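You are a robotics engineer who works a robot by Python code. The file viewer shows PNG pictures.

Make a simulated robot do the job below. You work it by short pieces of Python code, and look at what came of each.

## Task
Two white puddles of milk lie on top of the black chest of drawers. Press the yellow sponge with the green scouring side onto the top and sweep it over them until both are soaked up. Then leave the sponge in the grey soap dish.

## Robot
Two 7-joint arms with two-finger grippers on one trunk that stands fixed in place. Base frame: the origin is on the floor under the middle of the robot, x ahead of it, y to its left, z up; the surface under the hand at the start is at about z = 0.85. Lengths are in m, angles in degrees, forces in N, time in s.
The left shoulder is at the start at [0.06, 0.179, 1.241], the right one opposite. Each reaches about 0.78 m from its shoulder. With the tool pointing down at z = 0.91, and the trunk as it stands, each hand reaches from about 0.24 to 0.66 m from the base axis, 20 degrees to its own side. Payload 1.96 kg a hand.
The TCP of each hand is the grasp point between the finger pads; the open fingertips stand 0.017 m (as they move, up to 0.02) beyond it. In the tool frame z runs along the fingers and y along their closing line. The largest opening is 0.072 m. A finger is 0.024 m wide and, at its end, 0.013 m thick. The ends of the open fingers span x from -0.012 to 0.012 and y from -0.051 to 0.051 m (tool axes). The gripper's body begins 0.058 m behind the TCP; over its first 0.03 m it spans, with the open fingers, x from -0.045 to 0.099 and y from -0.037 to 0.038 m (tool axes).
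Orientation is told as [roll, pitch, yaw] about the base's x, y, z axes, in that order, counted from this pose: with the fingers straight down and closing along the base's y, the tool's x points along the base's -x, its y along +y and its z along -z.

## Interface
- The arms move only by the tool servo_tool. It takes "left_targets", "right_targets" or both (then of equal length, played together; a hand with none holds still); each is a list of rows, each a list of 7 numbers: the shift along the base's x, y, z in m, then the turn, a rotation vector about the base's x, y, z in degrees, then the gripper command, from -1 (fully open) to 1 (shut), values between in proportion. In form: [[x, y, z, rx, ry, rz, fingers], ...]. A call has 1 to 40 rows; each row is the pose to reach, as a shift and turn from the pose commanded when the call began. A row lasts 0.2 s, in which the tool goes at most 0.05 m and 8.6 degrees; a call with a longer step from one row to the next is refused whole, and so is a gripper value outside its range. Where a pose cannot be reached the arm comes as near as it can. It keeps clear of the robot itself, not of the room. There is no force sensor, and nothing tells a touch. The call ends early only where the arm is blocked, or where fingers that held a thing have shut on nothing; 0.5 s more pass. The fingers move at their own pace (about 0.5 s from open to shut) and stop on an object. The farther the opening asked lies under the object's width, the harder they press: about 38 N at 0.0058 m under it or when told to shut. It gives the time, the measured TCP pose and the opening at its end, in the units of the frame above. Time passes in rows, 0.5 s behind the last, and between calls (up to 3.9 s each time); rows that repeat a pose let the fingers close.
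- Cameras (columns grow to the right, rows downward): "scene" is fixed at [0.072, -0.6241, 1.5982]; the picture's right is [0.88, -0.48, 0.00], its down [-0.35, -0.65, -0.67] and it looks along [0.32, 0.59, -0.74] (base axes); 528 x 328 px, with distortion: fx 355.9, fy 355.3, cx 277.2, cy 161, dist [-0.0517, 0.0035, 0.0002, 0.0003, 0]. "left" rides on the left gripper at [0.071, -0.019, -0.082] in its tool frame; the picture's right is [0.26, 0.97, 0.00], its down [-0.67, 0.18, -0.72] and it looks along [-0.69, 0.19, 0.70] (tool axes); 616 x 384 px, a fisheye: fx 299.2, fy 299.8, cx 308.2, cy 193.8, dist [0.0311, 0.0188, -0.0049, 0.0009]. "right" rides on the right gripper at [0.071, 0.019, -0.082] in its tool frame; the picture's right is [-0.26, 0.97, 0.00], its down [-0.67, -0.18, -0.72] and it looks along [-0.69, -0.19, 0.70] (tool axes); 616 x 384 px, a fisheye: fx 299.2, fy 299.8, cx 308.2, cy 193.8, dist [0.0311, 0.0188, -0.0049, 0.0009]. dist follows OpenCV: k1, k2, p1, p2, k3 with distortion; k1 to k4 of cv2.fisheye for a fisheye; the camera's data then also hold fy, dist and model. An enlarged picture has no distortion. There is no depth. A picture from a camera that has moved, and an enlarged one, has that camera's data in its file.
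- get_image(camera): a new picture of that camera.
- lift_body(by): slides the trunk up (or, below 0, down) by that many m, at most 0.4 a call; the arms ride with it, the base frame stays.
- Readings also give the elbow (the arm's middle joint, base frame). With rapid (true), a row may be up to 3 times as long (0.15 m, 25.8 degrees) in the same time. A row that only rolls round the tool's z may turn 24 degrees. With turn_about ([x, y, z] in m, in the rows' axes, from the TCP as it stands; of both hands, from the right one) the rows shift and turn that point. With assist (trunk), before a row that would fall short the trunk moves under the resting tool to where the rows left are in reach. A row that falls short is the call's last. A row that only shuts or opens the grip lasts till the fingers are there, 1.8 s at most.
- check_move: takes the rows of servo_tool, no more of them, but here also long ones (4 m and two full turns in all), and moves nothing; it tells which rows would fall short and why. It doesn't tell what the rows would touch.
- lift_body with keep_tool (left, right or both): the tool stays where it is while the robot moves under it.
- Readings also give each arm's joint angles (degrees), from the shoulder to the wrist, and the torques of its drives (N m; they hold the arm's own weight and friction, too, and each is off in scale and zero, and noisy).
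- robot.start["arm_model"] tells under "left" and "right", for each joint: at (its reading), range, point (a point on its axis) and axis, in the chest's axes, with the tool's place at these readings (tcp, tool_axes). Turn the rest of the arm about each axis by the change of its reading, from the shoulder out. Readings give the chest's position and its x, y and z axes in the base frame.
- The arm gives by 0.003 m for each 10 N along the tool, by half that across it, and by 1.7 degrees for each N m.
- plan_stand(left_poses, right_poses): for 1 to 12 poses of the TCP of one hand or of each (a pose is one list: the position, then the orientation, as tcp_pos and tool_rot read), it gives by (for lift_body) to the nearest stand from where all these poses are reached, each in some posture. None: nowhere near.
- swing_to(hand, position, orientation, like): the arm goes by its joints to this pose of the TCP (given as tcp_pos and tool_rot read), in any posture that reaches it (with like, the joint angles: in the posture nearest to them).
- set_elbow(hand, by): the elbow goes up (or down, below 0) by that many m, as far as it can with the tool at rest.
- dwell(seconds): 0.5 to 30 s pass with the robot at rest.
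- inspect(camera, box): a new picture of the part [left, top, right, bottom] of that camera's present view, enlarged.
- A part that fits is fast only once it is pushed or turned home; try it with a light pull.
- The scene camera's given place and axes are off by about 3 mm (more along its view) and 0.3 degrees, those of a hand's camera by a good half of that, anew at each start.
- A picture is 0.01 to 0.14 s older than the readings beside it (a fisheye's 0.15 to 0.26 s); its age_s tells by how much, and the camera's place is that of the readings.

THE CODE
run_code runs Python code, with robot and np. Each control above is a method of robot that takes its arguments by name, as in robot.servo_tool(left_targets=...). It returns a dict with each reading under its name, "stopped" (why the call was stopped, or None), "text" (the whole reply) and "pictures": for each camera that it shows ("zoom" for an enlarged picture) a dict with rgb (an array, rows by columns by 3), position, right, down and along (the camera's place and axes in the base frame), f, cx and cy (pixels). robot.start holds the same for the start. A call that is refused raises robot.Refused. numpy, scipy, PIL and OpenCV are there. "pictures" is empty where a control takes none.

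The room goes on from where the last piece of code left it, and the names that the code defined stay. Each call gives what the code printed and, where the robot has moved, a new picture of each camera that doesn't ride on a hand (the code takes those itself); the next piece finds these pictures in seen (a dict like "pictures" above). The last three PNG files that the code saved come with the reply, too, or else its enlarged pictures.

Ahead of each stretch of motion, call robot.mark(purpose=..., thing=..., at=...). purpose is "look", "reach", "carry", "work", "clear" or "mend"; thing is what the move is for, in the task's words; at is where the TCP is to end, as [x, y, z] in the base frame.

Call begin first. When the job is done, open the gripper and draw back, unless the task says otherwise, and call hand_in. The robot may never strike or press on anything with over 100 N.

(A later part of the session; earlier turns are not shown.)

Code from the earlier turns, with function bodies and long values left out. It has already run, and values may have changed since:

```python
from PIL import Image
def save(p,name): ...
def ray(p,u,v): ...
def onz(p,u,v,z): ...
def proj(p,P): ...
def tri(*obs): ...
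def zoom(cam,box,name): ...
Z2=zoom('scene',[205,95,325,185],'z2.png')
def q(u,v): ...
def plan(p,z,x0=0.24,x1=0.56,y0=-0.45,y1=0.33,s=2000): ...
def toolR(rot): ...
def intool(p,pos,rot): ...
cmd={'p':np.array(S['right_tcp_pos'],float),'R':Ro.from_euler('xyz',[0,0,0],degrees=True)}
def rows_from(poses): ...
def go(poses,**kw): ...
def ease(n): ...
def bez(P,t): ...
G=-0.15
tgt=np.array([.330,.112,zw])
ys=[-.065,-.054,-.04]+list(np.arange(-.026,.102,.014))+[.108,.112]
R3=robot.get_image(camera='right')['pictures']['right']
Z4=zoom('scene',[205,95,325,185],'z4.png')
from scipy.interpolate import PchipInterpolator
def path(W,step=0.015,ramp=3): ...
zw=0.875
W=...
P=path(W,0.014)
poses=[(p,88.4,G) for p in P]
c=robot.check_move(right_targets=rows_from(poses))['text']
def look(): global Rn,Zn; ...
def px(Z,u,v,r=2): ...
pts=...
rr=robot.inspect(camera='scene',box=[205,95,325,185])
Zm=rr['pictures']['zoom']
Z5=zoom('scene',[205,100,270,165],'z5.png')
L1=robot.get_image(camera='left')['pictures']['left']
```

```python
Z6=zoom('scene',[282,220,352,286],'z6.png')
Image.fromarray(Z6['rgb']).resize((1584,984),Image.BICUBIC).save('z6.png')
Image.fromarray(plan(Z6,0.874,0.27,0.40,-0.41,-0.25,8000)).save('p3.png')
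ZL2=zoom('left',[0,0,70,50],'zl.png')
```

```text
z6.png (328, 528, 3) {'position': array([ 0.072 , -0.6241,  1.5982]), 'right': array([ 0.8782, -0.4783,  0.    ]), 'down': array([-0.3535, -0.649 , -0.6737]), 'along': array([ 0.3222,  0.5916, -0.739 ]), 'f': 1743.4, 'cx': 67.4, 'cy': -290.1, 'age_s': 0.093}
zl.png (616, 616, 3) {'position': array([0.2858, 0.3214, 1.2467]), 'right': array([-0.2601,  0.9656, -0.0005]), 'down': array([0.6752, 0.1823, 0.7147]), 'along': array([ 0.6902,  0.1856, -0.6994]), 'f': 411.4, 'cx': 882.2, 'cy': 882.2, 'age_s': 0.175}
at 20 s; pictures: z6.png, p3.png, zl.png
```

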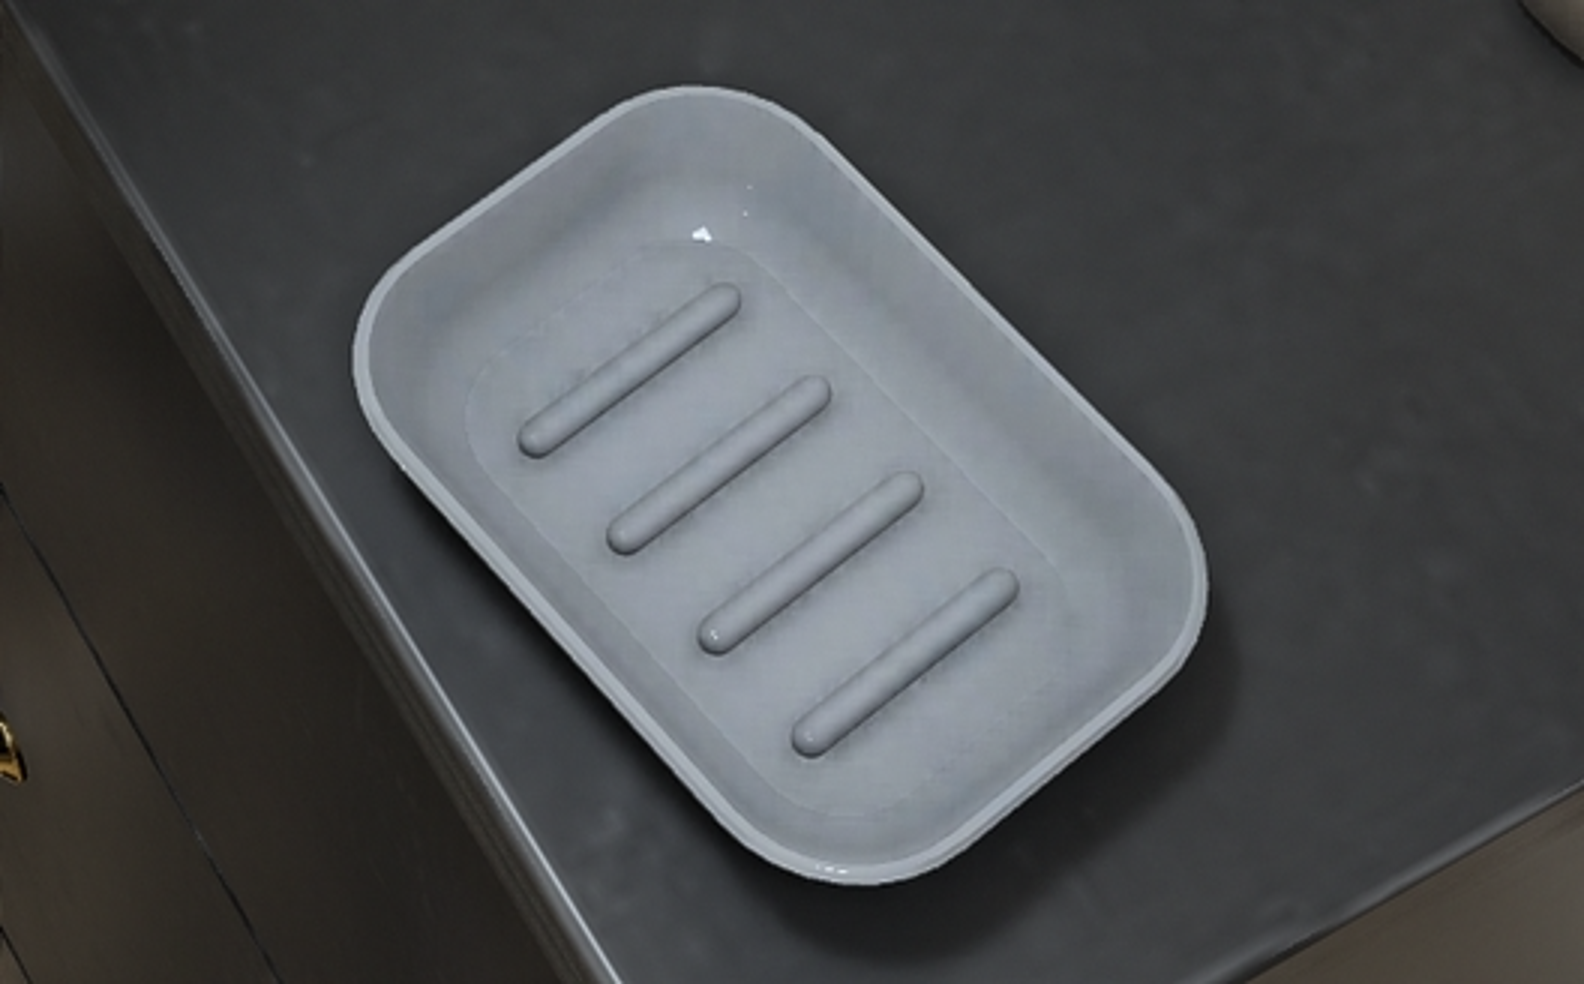

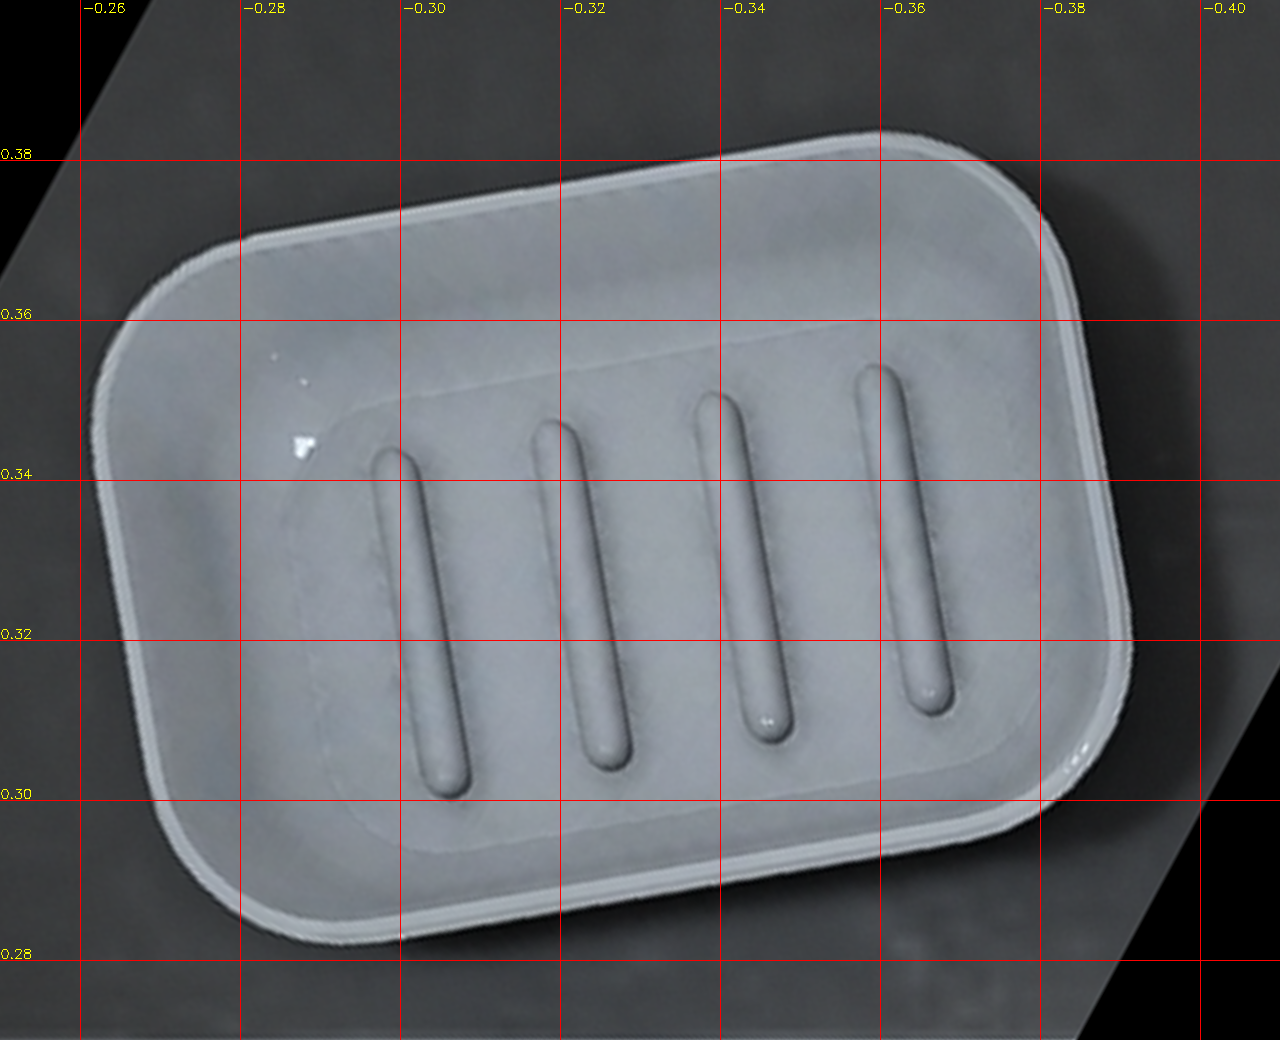

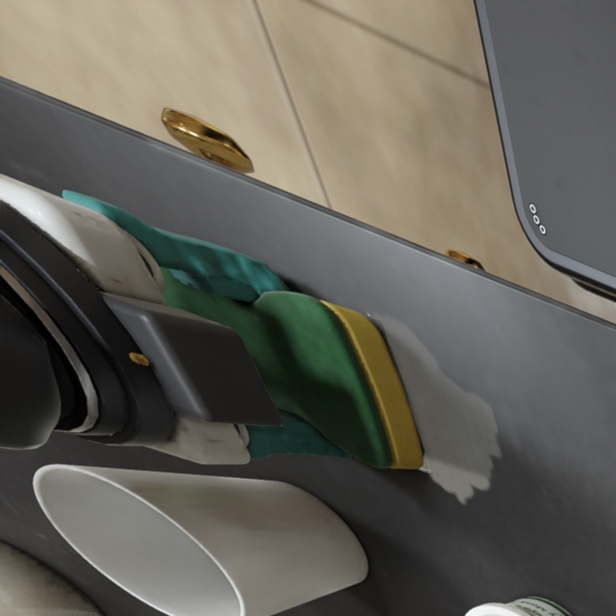

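```python
X=onz(ZL2,425,465,.853);print(X,proj(L1,X))
u,v=proj(L1,X)[0]
ZL3=zoom('left',[max(0,int(u-14)),max(0,int(v-10)),int(u+18),int(v+14)],'zl.png')
```

```text
[0.3673 0.0248 0.853 ] [[ 81.078  -13.8547]]
Traceback (most recent call last):
  File "code16", line 3, in <module>
    ZL3=zoom('left',[max(0,int(u-14)),max(0,int(v-10)),int(u+18),int(v+14)],'zl.png')
  File "code2", line 28, in zoom
    z=robot.inspect(camera=cam,box=box)['pictures']['zoom']
      ~~~~~~~~~~~~~^^^^^^^^^^^^^^^^^^^^
Refused: the box must be [left, top, right, bottom]
at 20 s; pictures: none, as the robot has not moved
```

```python
ZL3=zoom('left',[45,0,125,6],'zl.png')
print(proj(ZL3,X))
Image.fromarray(ZL2['rgb'][290:520,330:530]).resize((800,920),Image.BICUBIC).save('zl2.png')
```

```text
zl.png (616, 616, 3) {'position': array([0.2858, 0.3214, 1.2467]), 'right': array([-0.2601,  0.9656, -0.0005]), 'down': array([0.6752, 0.1823, 0.7147]), 'along': array([ 0.6902,  0.1856, -0.6994]), 'f': 1072.2, 'cx': 1468.5, 'cy': 1283.5, 'age_s': 0.175}
[[276.8095 196.1333]]
at 20 s; pictures: zl.png, zl2.png
```

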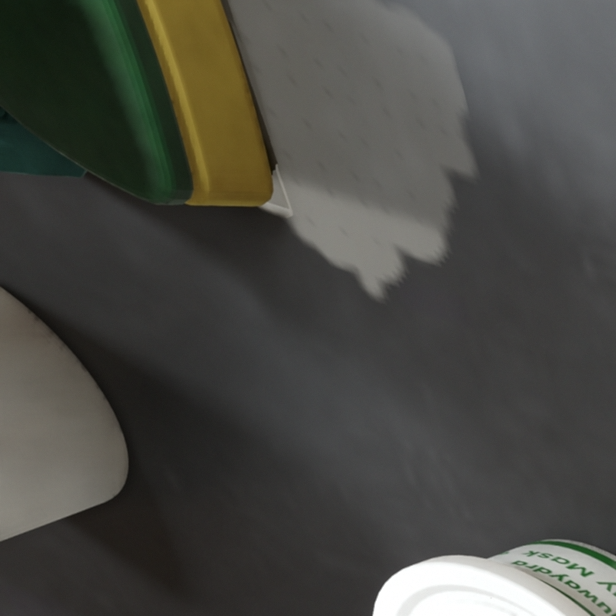

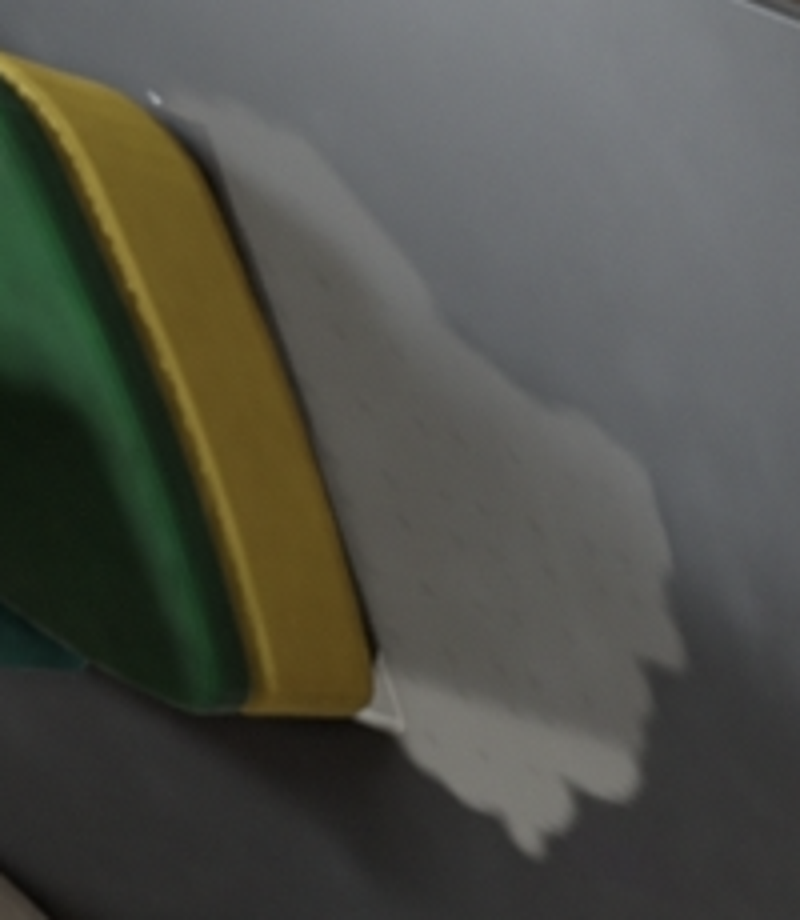

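```python
tgt=[.3328,-.3255,.910]
p0=cmd['p'].copy()
poses=[(bez([p0,[.328,-.035,.945],[.33,-.31,.955],tgt],t),88.4+11.1*t,G) for t in ease(13)]
c=robot.check_move(right_targets=rows_from(poses))['text'];print(c)
if c.startswith('every'):
    robot.mark(purpose='carry',thing='yellow sponge',at=[.3328,-.3255,.885])
    r5=go(poses); look()
    Z7=zoom('scene',[272,200,362,290],'z7.png')
    Image.fromarray(Z7['rgb']).resize((1584,984),Image.BICUBIC).save('z7.png')
    for k,uv in pts.items(): print(k,px(Zm,*uv),px(Zn,*uv))
```

```text
every row is in reach
clock: 23.2
left_tcp_pos: [0.3563, 0.3399, 1.1655]
left_tool_rot: [0.0, 0.1, 0.0]
left_width: 0.0721
left_joint angles: [15.9, 5.6, -13.3, 119.6, 1.5, 54.9, -30.0]
left_joint torques: [0.39, -11.72, -0.26, -4.93, -0.06, 0.03, -0.01]
left_elbow: [0.1166, 0.2037, 1.5054]
right_tcp_pos: [0.3322, -0.328, 0.9091]
right_tool_rot: [0.0, -0.3, 99.3]
right_width: 0.0414
right_joint angles: [41.8, 47.5, 12.7, 123.5, -43.7, 13.4, -89.5]
right_joint torques: [-1.32, -10.9, 0.77, -1.63, 0.03, -0.09, 0.04]
right_elbow: [0.229, -0.3216, 1.3976]
right joints allow a turn about the tool's z of: [360.0, -100.0]
trunk travel left (down, up): [-0.786, 0.204]
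chest position: [0.0019, -0.0005, 1.2405]
chest axes: [[1.0, 0.0, -0.0013], [0.0, 1.0, 0.0002], [0.0013, -0.0002, 1.0]]
stopped None
z7.png (328, 528, 3) {'position': array([ 0.072 , -0.6241,  1.5982]), 'right': array([ 0.8782, -0.4783,  0.    ]), 'down': array([-0.3535, -0.649 , -0.6737]), 'along': array([ 0.3222,  0.5916, -0.739 ]), 'f': 1279.4, 'cx': 119.6, 'cy': -140.6, 'age_s': 0.078}
p1 left [82.3 83.3 81.6] [73.4 74.2 71.6]
p1 bg [52.1 52.8 53.8] [47.8 49.3 50.1]
p2 laneA [88.6 89.3 86.5] [79.6 80.1 77.9]
p2 both [87.4 88.1 85.4] [78.5 78.3 76.4]
p2 laneB [94.6 94.8 92.2] [84.9 85.8 83.8]
p2 bg [44.8 44.8 45.2] [47.9 48.  49.1]
at 23 s; pictures: scene, r.png, z4.png, z7.png
```

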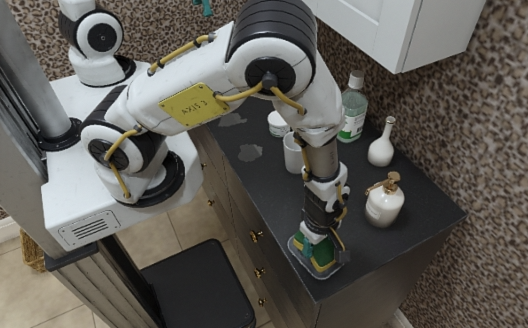

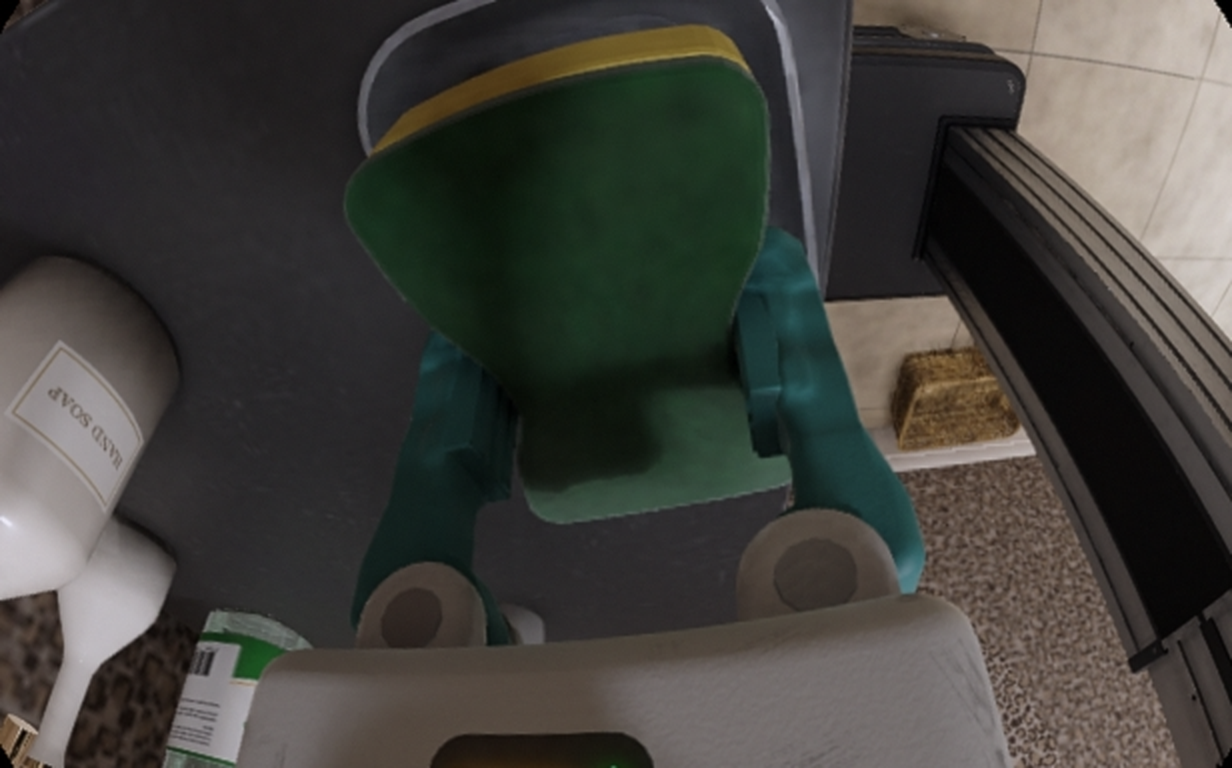

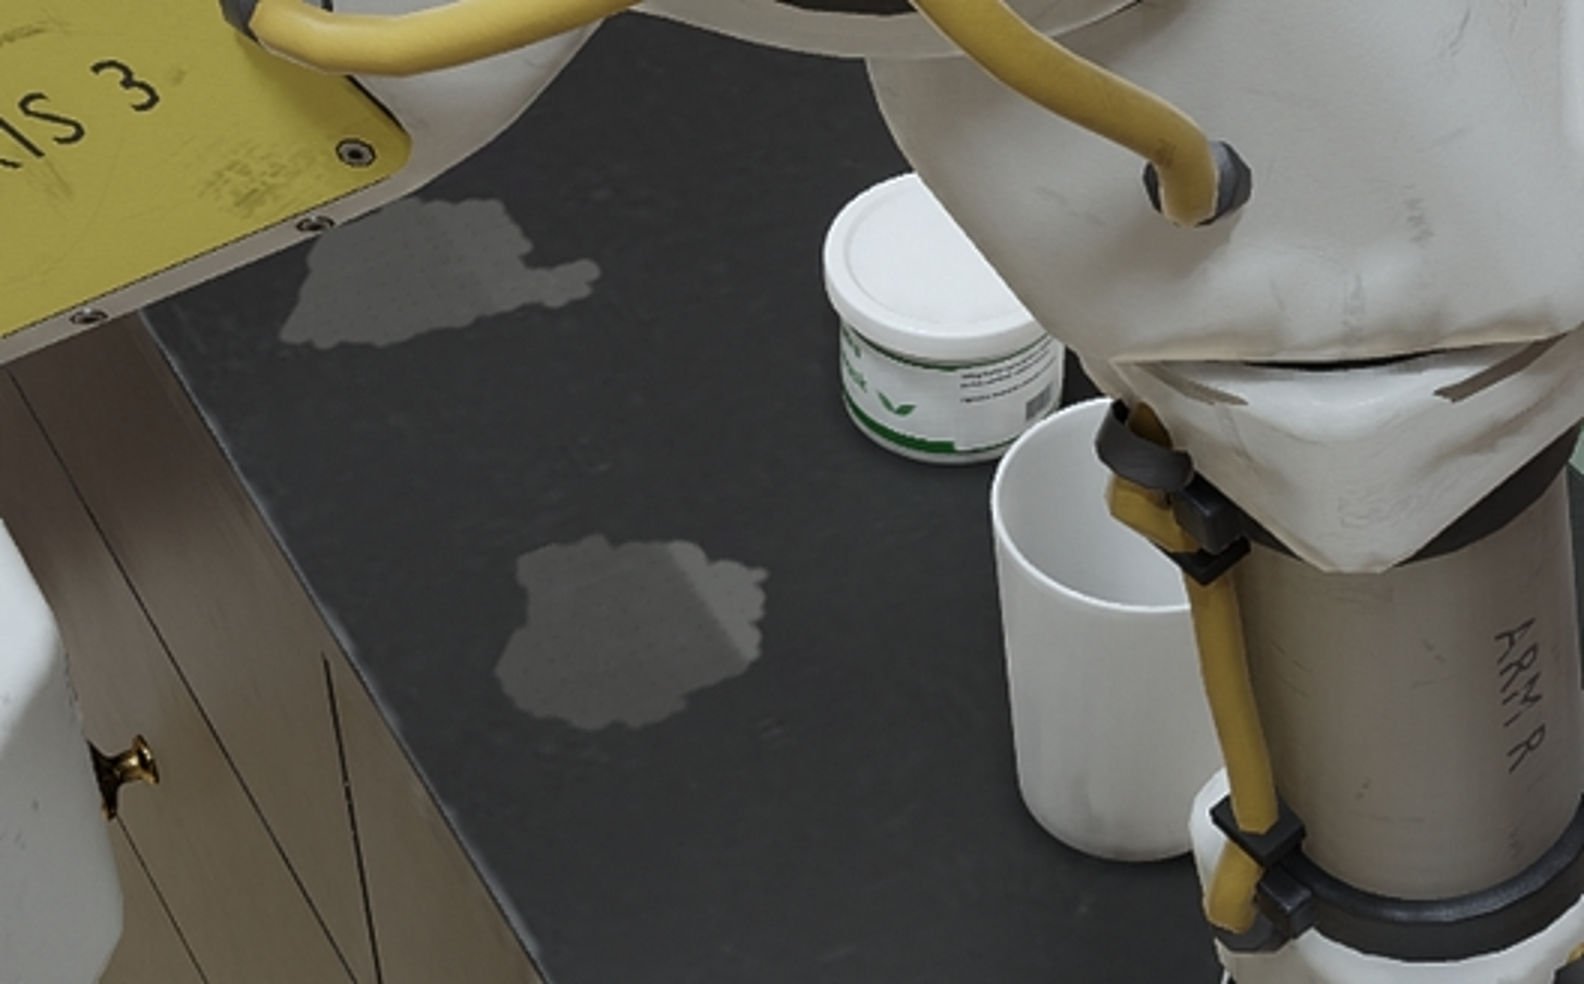

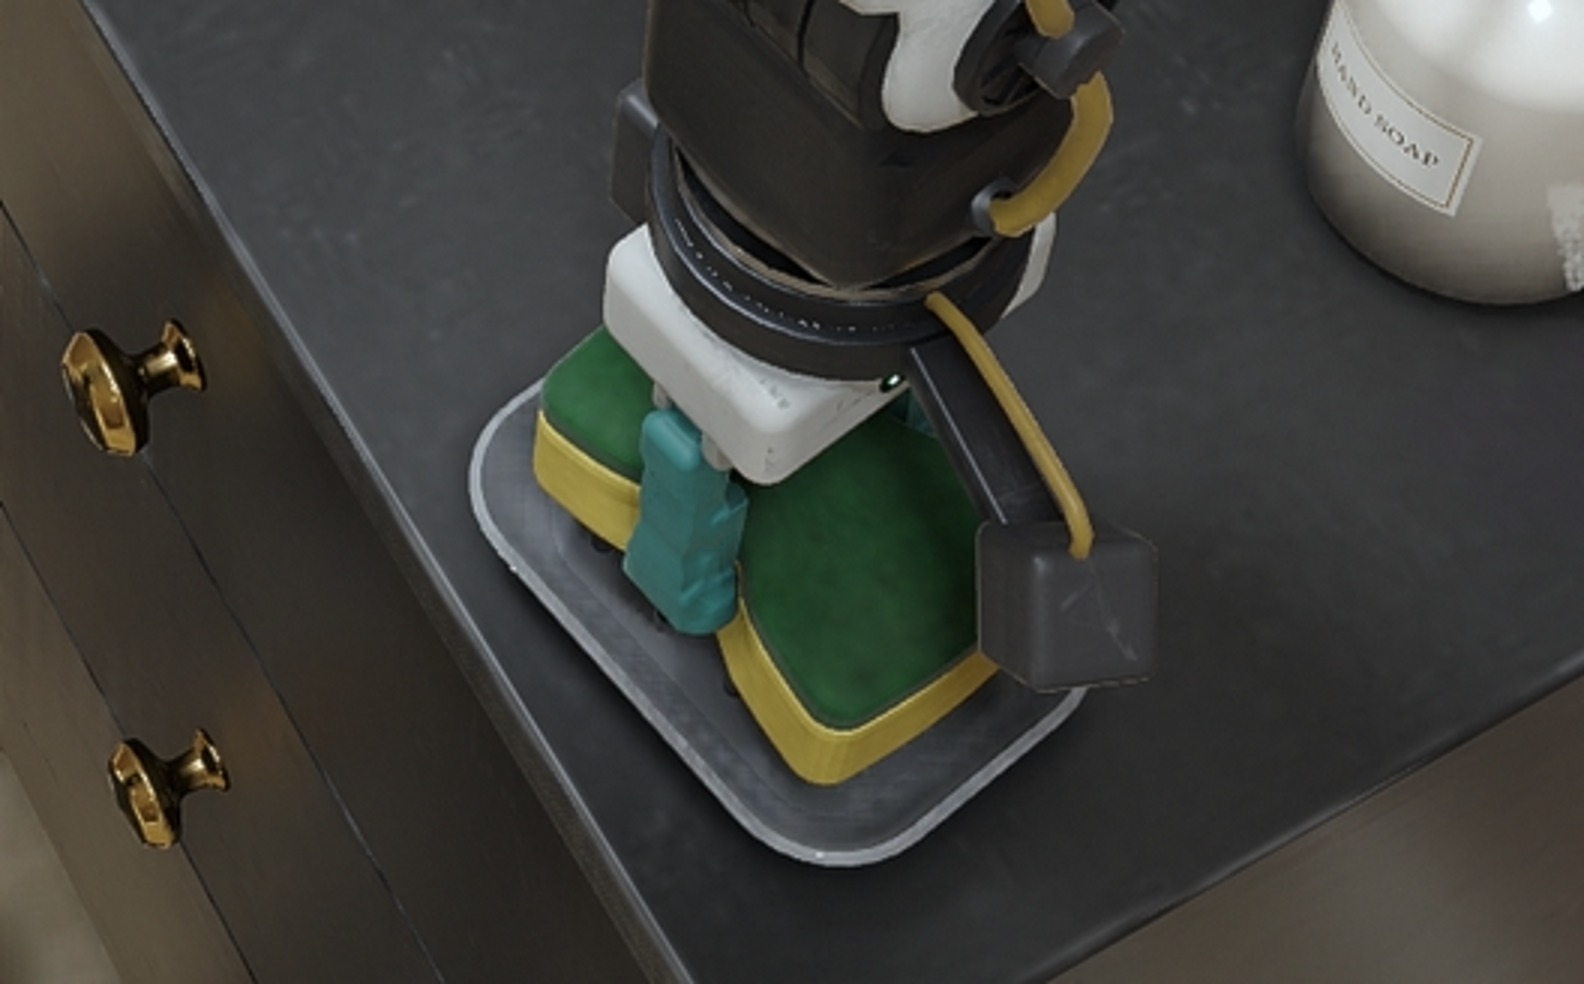

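```python
ZL4=zoom('left',[150,0,240,6],'zl.png')
ZR2=zoom('right',[160,0,440,160],'zr.png')
a=plan(ZR2,0.874,0.27,0.40,-0.41,-0.28,6000); b=plan(Z6,0.874,0.27,0.40,-0.41,-0.28,6000)
Image.fromarray(np.hstack([a,b])).save('p1.png')
Z8=robot.inspect(camera='scene',box=[212,106,272,166])['pictures']['zoom']
Image.fromarray(Z8['rgb']).resize((1584,984),Image.BICUBIC).save('z8.png')
save(ZL4,'zl4.png')
```

```text
zl.png (616, 616, 3) {'position': array([0.2855, 0.3203, 1.2469]), 'right': array([-0.2626,  0.9649,  0.0005]), 'down': array([0.6768, 0.1838, 0.7129]), 'along': array([ 0.6878,  0.1876, -0.7012]), 'f': 1518.5, 'cx': 1015.4, 'cy': 1477.4, 'age_s': 0.193}
zr.png (616, 616, 3) {'position': array([ 0.3243, -0.3999,  0.9921]), 'right': array([-0.9948,  0.1023,  0.0014]), 'down': array([0.0724, 0.6936, 0.7166]), 'along': array([ 0.0724,  0.7129, -0.6974]), 'f': 531.9, 'cx': 328.7, 'cy': 552.5, 'age_s': 0.218}
at 23 s; pictures: p1.png, z8.png, zl4.png
```

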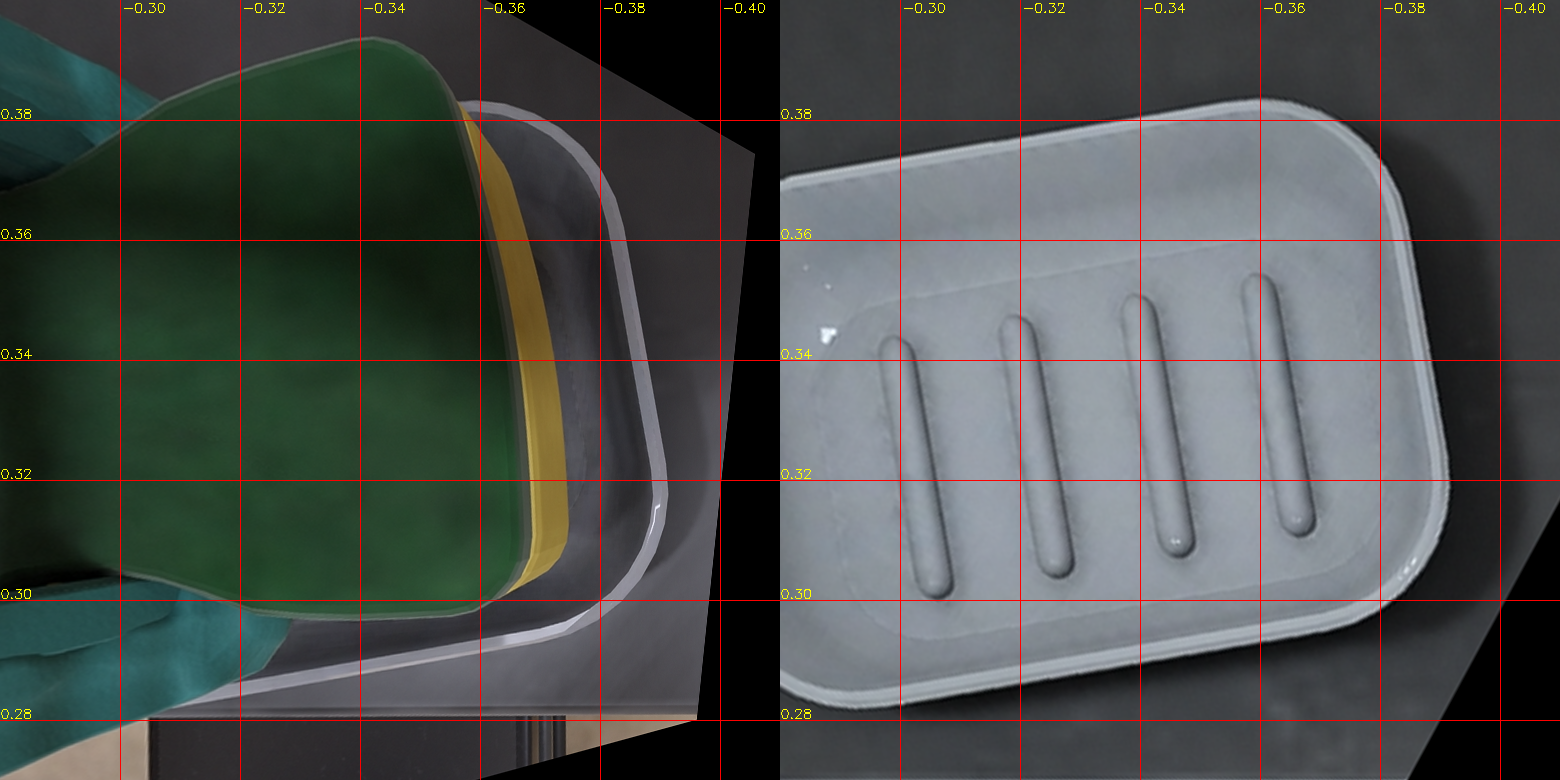

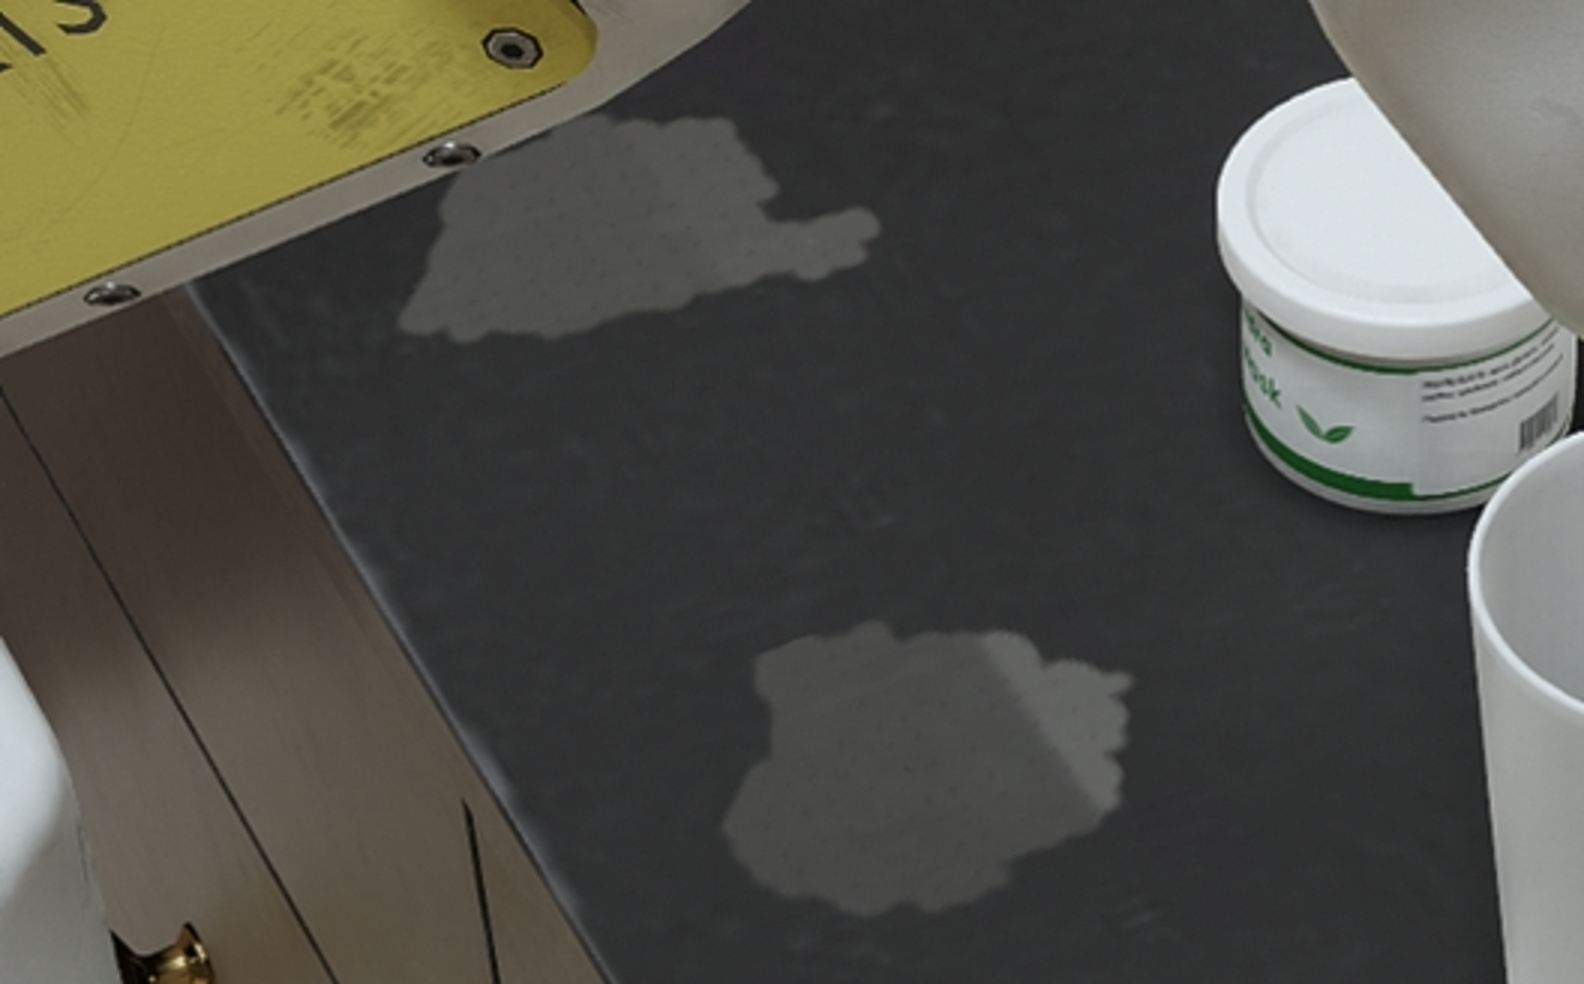

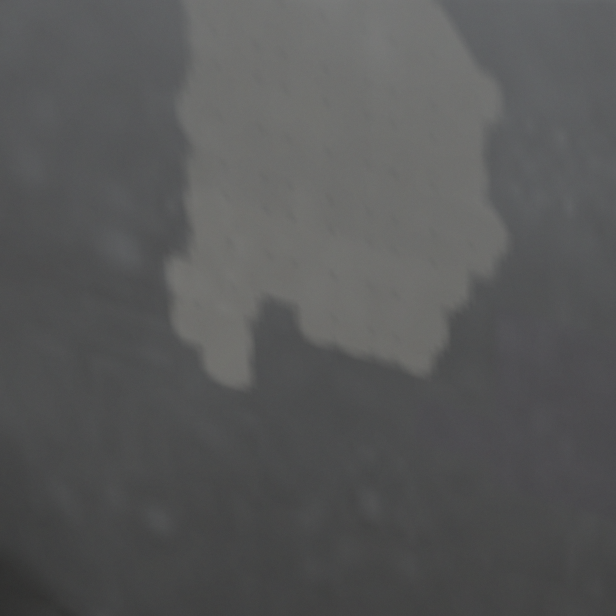

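```python
tgt=np.array([.333,-.3248,.8858])
p0=cmd['p'].copy()
robot.mark(purpose='carry',thing='yellow sponge',at=tgt.tolist())
r6=go([(p0+(tgt-p0)*t,99.5,G) for t in ease(4)])
if r6['stopped'] is None:
    end=tgt+[0,0,.125]
    robot.mark(purpose='clear',thing='yellow sponge',at=end.tolist())
    poses=[(tgt,99.5,-.7)]+[(tgt+[0,0,dz],99.5,g) for dz,g in [(.002,-.88),(.005,-1),(.009,-1),(.016,-1),(.03,-1),(.052,-1),(.078,-1),(.102,-1),(.118,-1),(.125,-1)]]
    r7=go(poses); look()
    Z7=zoom('scene',[272,200,362,290],'z7.png')
    Image.fromarray(Z7['rgb']).resize((1584,984),Image.BICUBIC).save('z7.png')
    for k,uv in pts.items(): print(k,px(Zm,*uv),px(Zn,*uv))
```

```text
clock: 24.3
left_tcp_pos: [0.3562, 0.3401, 1.1654]
left_tool_rot: [0.0, 0.1, 0.0]
left_width: 0.0721
left_joint angles: [15.9, 5.6, -13.3, 119.6, 1.5, 54.9, -30.0]
left_joint torques: [0.33, -10.91, -0.16, -5.09, -0.03, 0.03, 0.01]
left_elbow: [0.1166, 0.2037, 1.5054]
right_tcp_pos: [0.3316, -0.3253, 0.888]
right_tool_rot: [0.0, -0.2, 99.3]
right_width: 0.0414
right_joint angles: [38.4, 52.2, 9.3, 120.9, -44.9, 10.2, -87.6]
right_joint torques: [-1.34, -9.39, 0.34, -1.56, 0.0, -0.1, 0.06]
right_elbow: [0.247, -0.3176, 1.3796]
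right joints allow a turn about the tool's z of: [360.0, -110.0]
trunk travel left (down, up): [-0.786, 0.204]
chest position: [0.0017, -0.0003, 1.2406]
chest axes: [[1.0, 0.0, -0.0012], [0.0, 1.0, 0.0001], [0.0012, -0.0001, 1.0]]
stopped None
clock: 31.8
left_tcp_pos: [0.3564, 0.3398, 1.1654]
left_tool_rot: [0.0, 0.1, 0.0]
left_width: 0.0721
left_joint angles: [15.9, 5.6, -13.3, 119.6, 1.5, 54.9, -29.9]
left_joint torques: [0.47, -12.23, -0.2, -4.81, -0.05, 0.0, -0.03]
left_elbow: [0.1172, 0.2019, 1.505]
right_tcp_pos: [0.3316, -0.3247, 1.0114]
right_tool_rot: [0.2, -0.1, 99.2]
right_width: 0.0544
right_joint angles: [57.6, 29.2, 30.5, 129.9, -31.6, 28.2, -101.2]
right_joint torques: [-0.92, -8.54, 1.71, -3.91, 0.02, -0.01, -0.02]
right_elbow: [0.1576, -0.3009, 1.4616]
right joints allow a turn about the tool's z of: [350.0, -100.0]
trunk travel left (down, up): [-0.786, 0.204]
chest position: [0.0018, -0.0006, 1.2405]
chest axes: [[1.0, 0.0, -0.0013], [0.0, 1.0, 0.0003], [0.0013, -0.0003, 1.0]]
stopped None
z7.png (328, 528, 3) {'position': array([ 0.072 , -0.6241,  1.5982]), 'right': array([ 0.8782, -0.4783,  0.    ]), 'down': array([-0.3535, -0.649 , -0.6737]), 'along': array([ 0.3222,  0.5916, -0.739 ]), 'f': 1279.4, 'cx': 119.6, 'cy': -140.6, 'age_s': 0.081}
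p1 left [82.3 83.3 81.6] [53.1 53.8 54.1]
p1 bg [52.1 52.8 53.8] [47.3 48.1 48.4]
p2 laneA [88.6 89.3 86.5] [56.9 57.1 56.2]
p2 both [87.4 88.1 85.4] [56.5 56.6 56.3]
p2 laneB [94.6 94.8 92.2] [59.8 59.4 58.6]
p2 bg [44.8 44.8 45.2] [46.6 46.8 47.1]
at 33 s; pictures: scene, r.png, z4.png, z7.png
```

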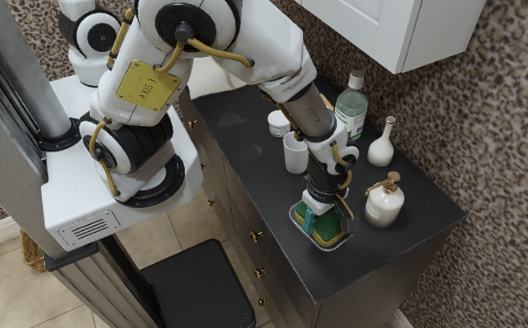

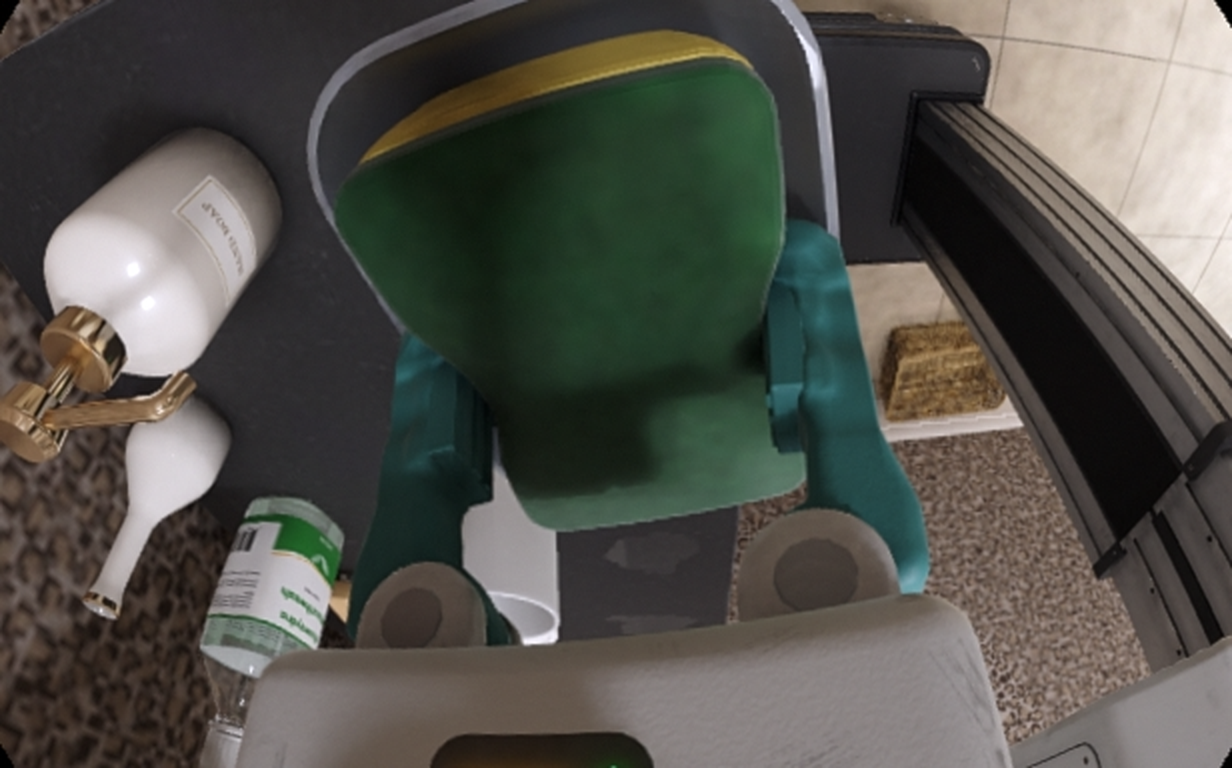

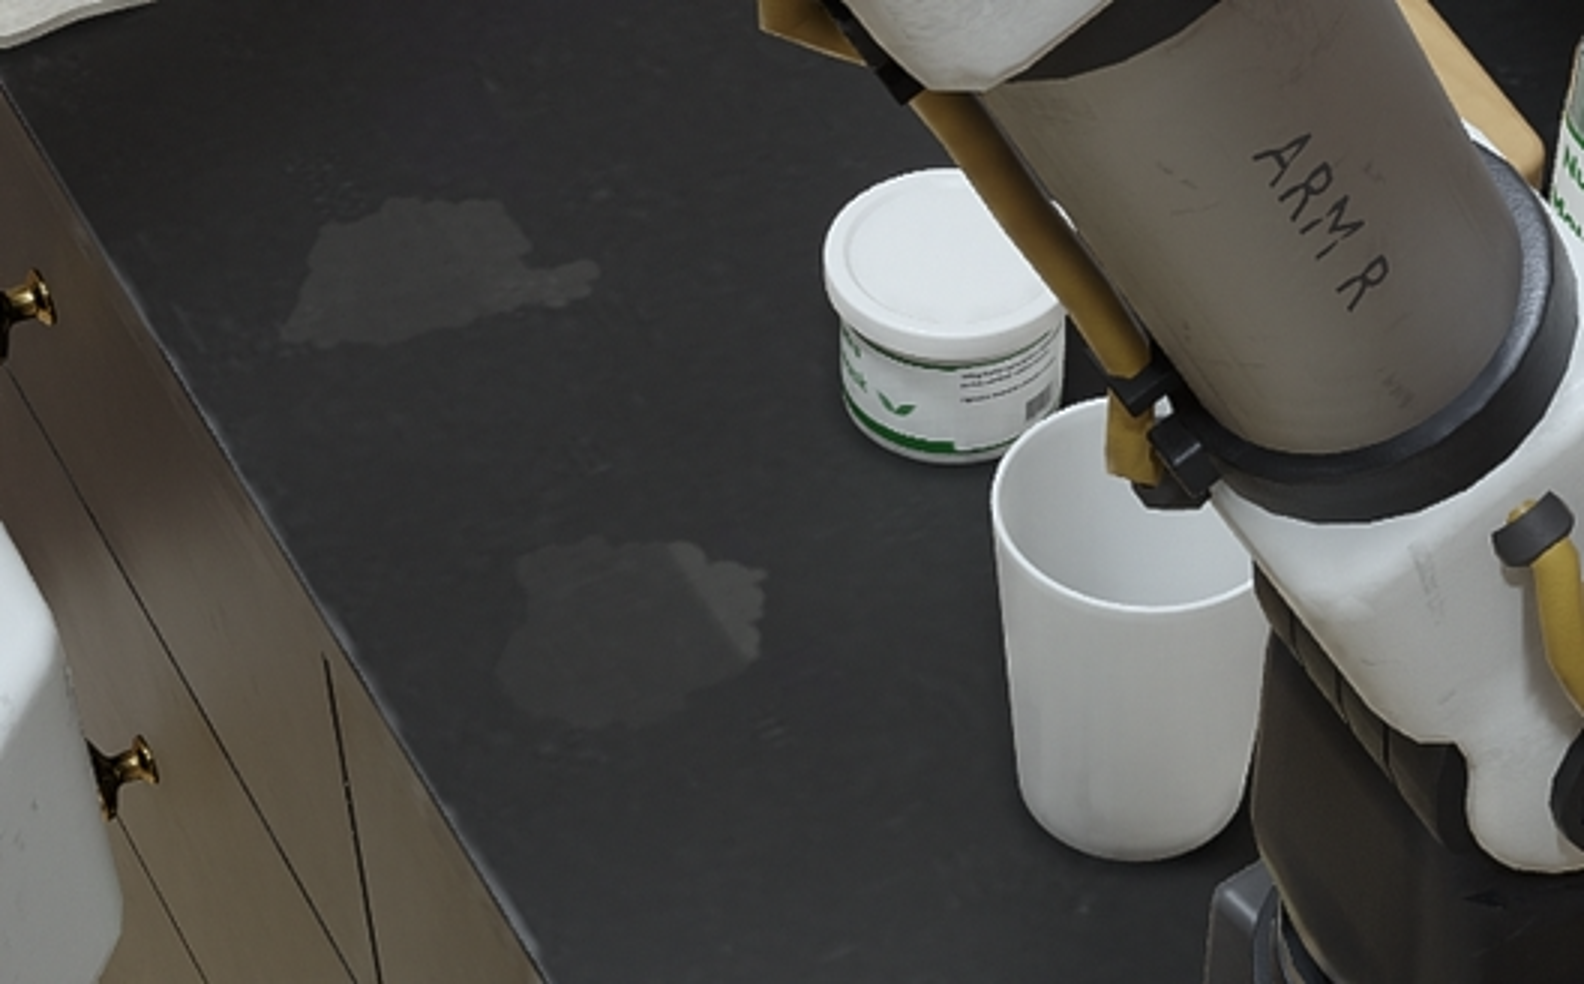

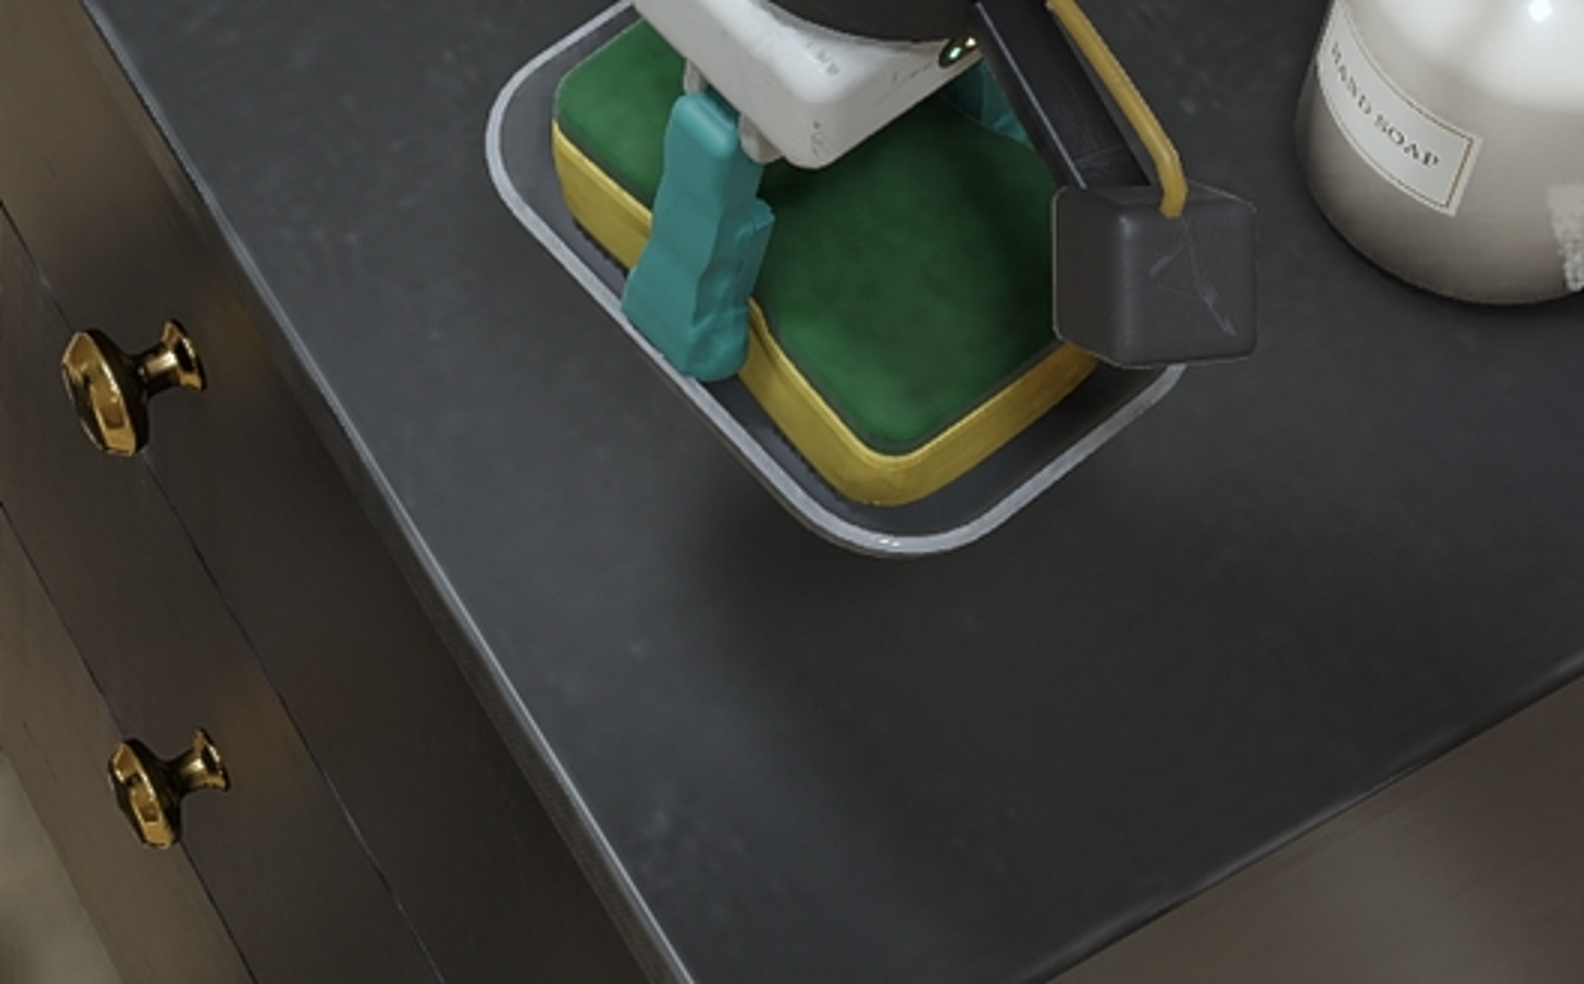

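```python
ZR3=zoom('right',[140,0,440,180],'zr.png')
Z9=zoom('scene',[280,180,365,260],'z9.png')
a=plan(ZR3,0.998,0.27,0.40,-0.41,-0.28,6000); b=plan(Z9,0.998,0.27,0.40,-0.41,-0.25,6000)
Image.fromarray(np.hstack([a,b])).save('p1.png')
Image.fromarray(plan(Z6,0.874,0.27,0.40,-0.41,-0.25,6000)).save('p2.png')
Image.fromarray(ZR3['rgb']).resize((1232,1232),Image.BICUBIC).save('zr3.png')
```

```text
zr.png (616, 616, 3) {'position': array([ 0.3236, -0.399 ,  1.0926]), 'right': array([-0.9947,  0.1029,  0.0028]), 'down': array([0.0737, 0.6933, 0.7169]), 'along': array([ 0.0718,  0.7133, -0.6972]), 'f': 488.6, 'cx': 352.2, 'cy': 521.5, 'age_s': 0.203}
z9.png (328, 528, 3) {'position': array([ 0.072 , -0.6241,  1.5982]), 'right': array([ 0.8782, -0.4783,  0.    ]), 'down': array([-0.3535, -0.649 , -0.6737]), 'along': array([ 0.3222,  0.5916, -0.739 ]), 'f': 1447.3, 'cx': 78.5, 'cy': -77.6, 'age_s': 0.09}
at 35 s; pictures: p1.png, p2.png, zr3.png
```

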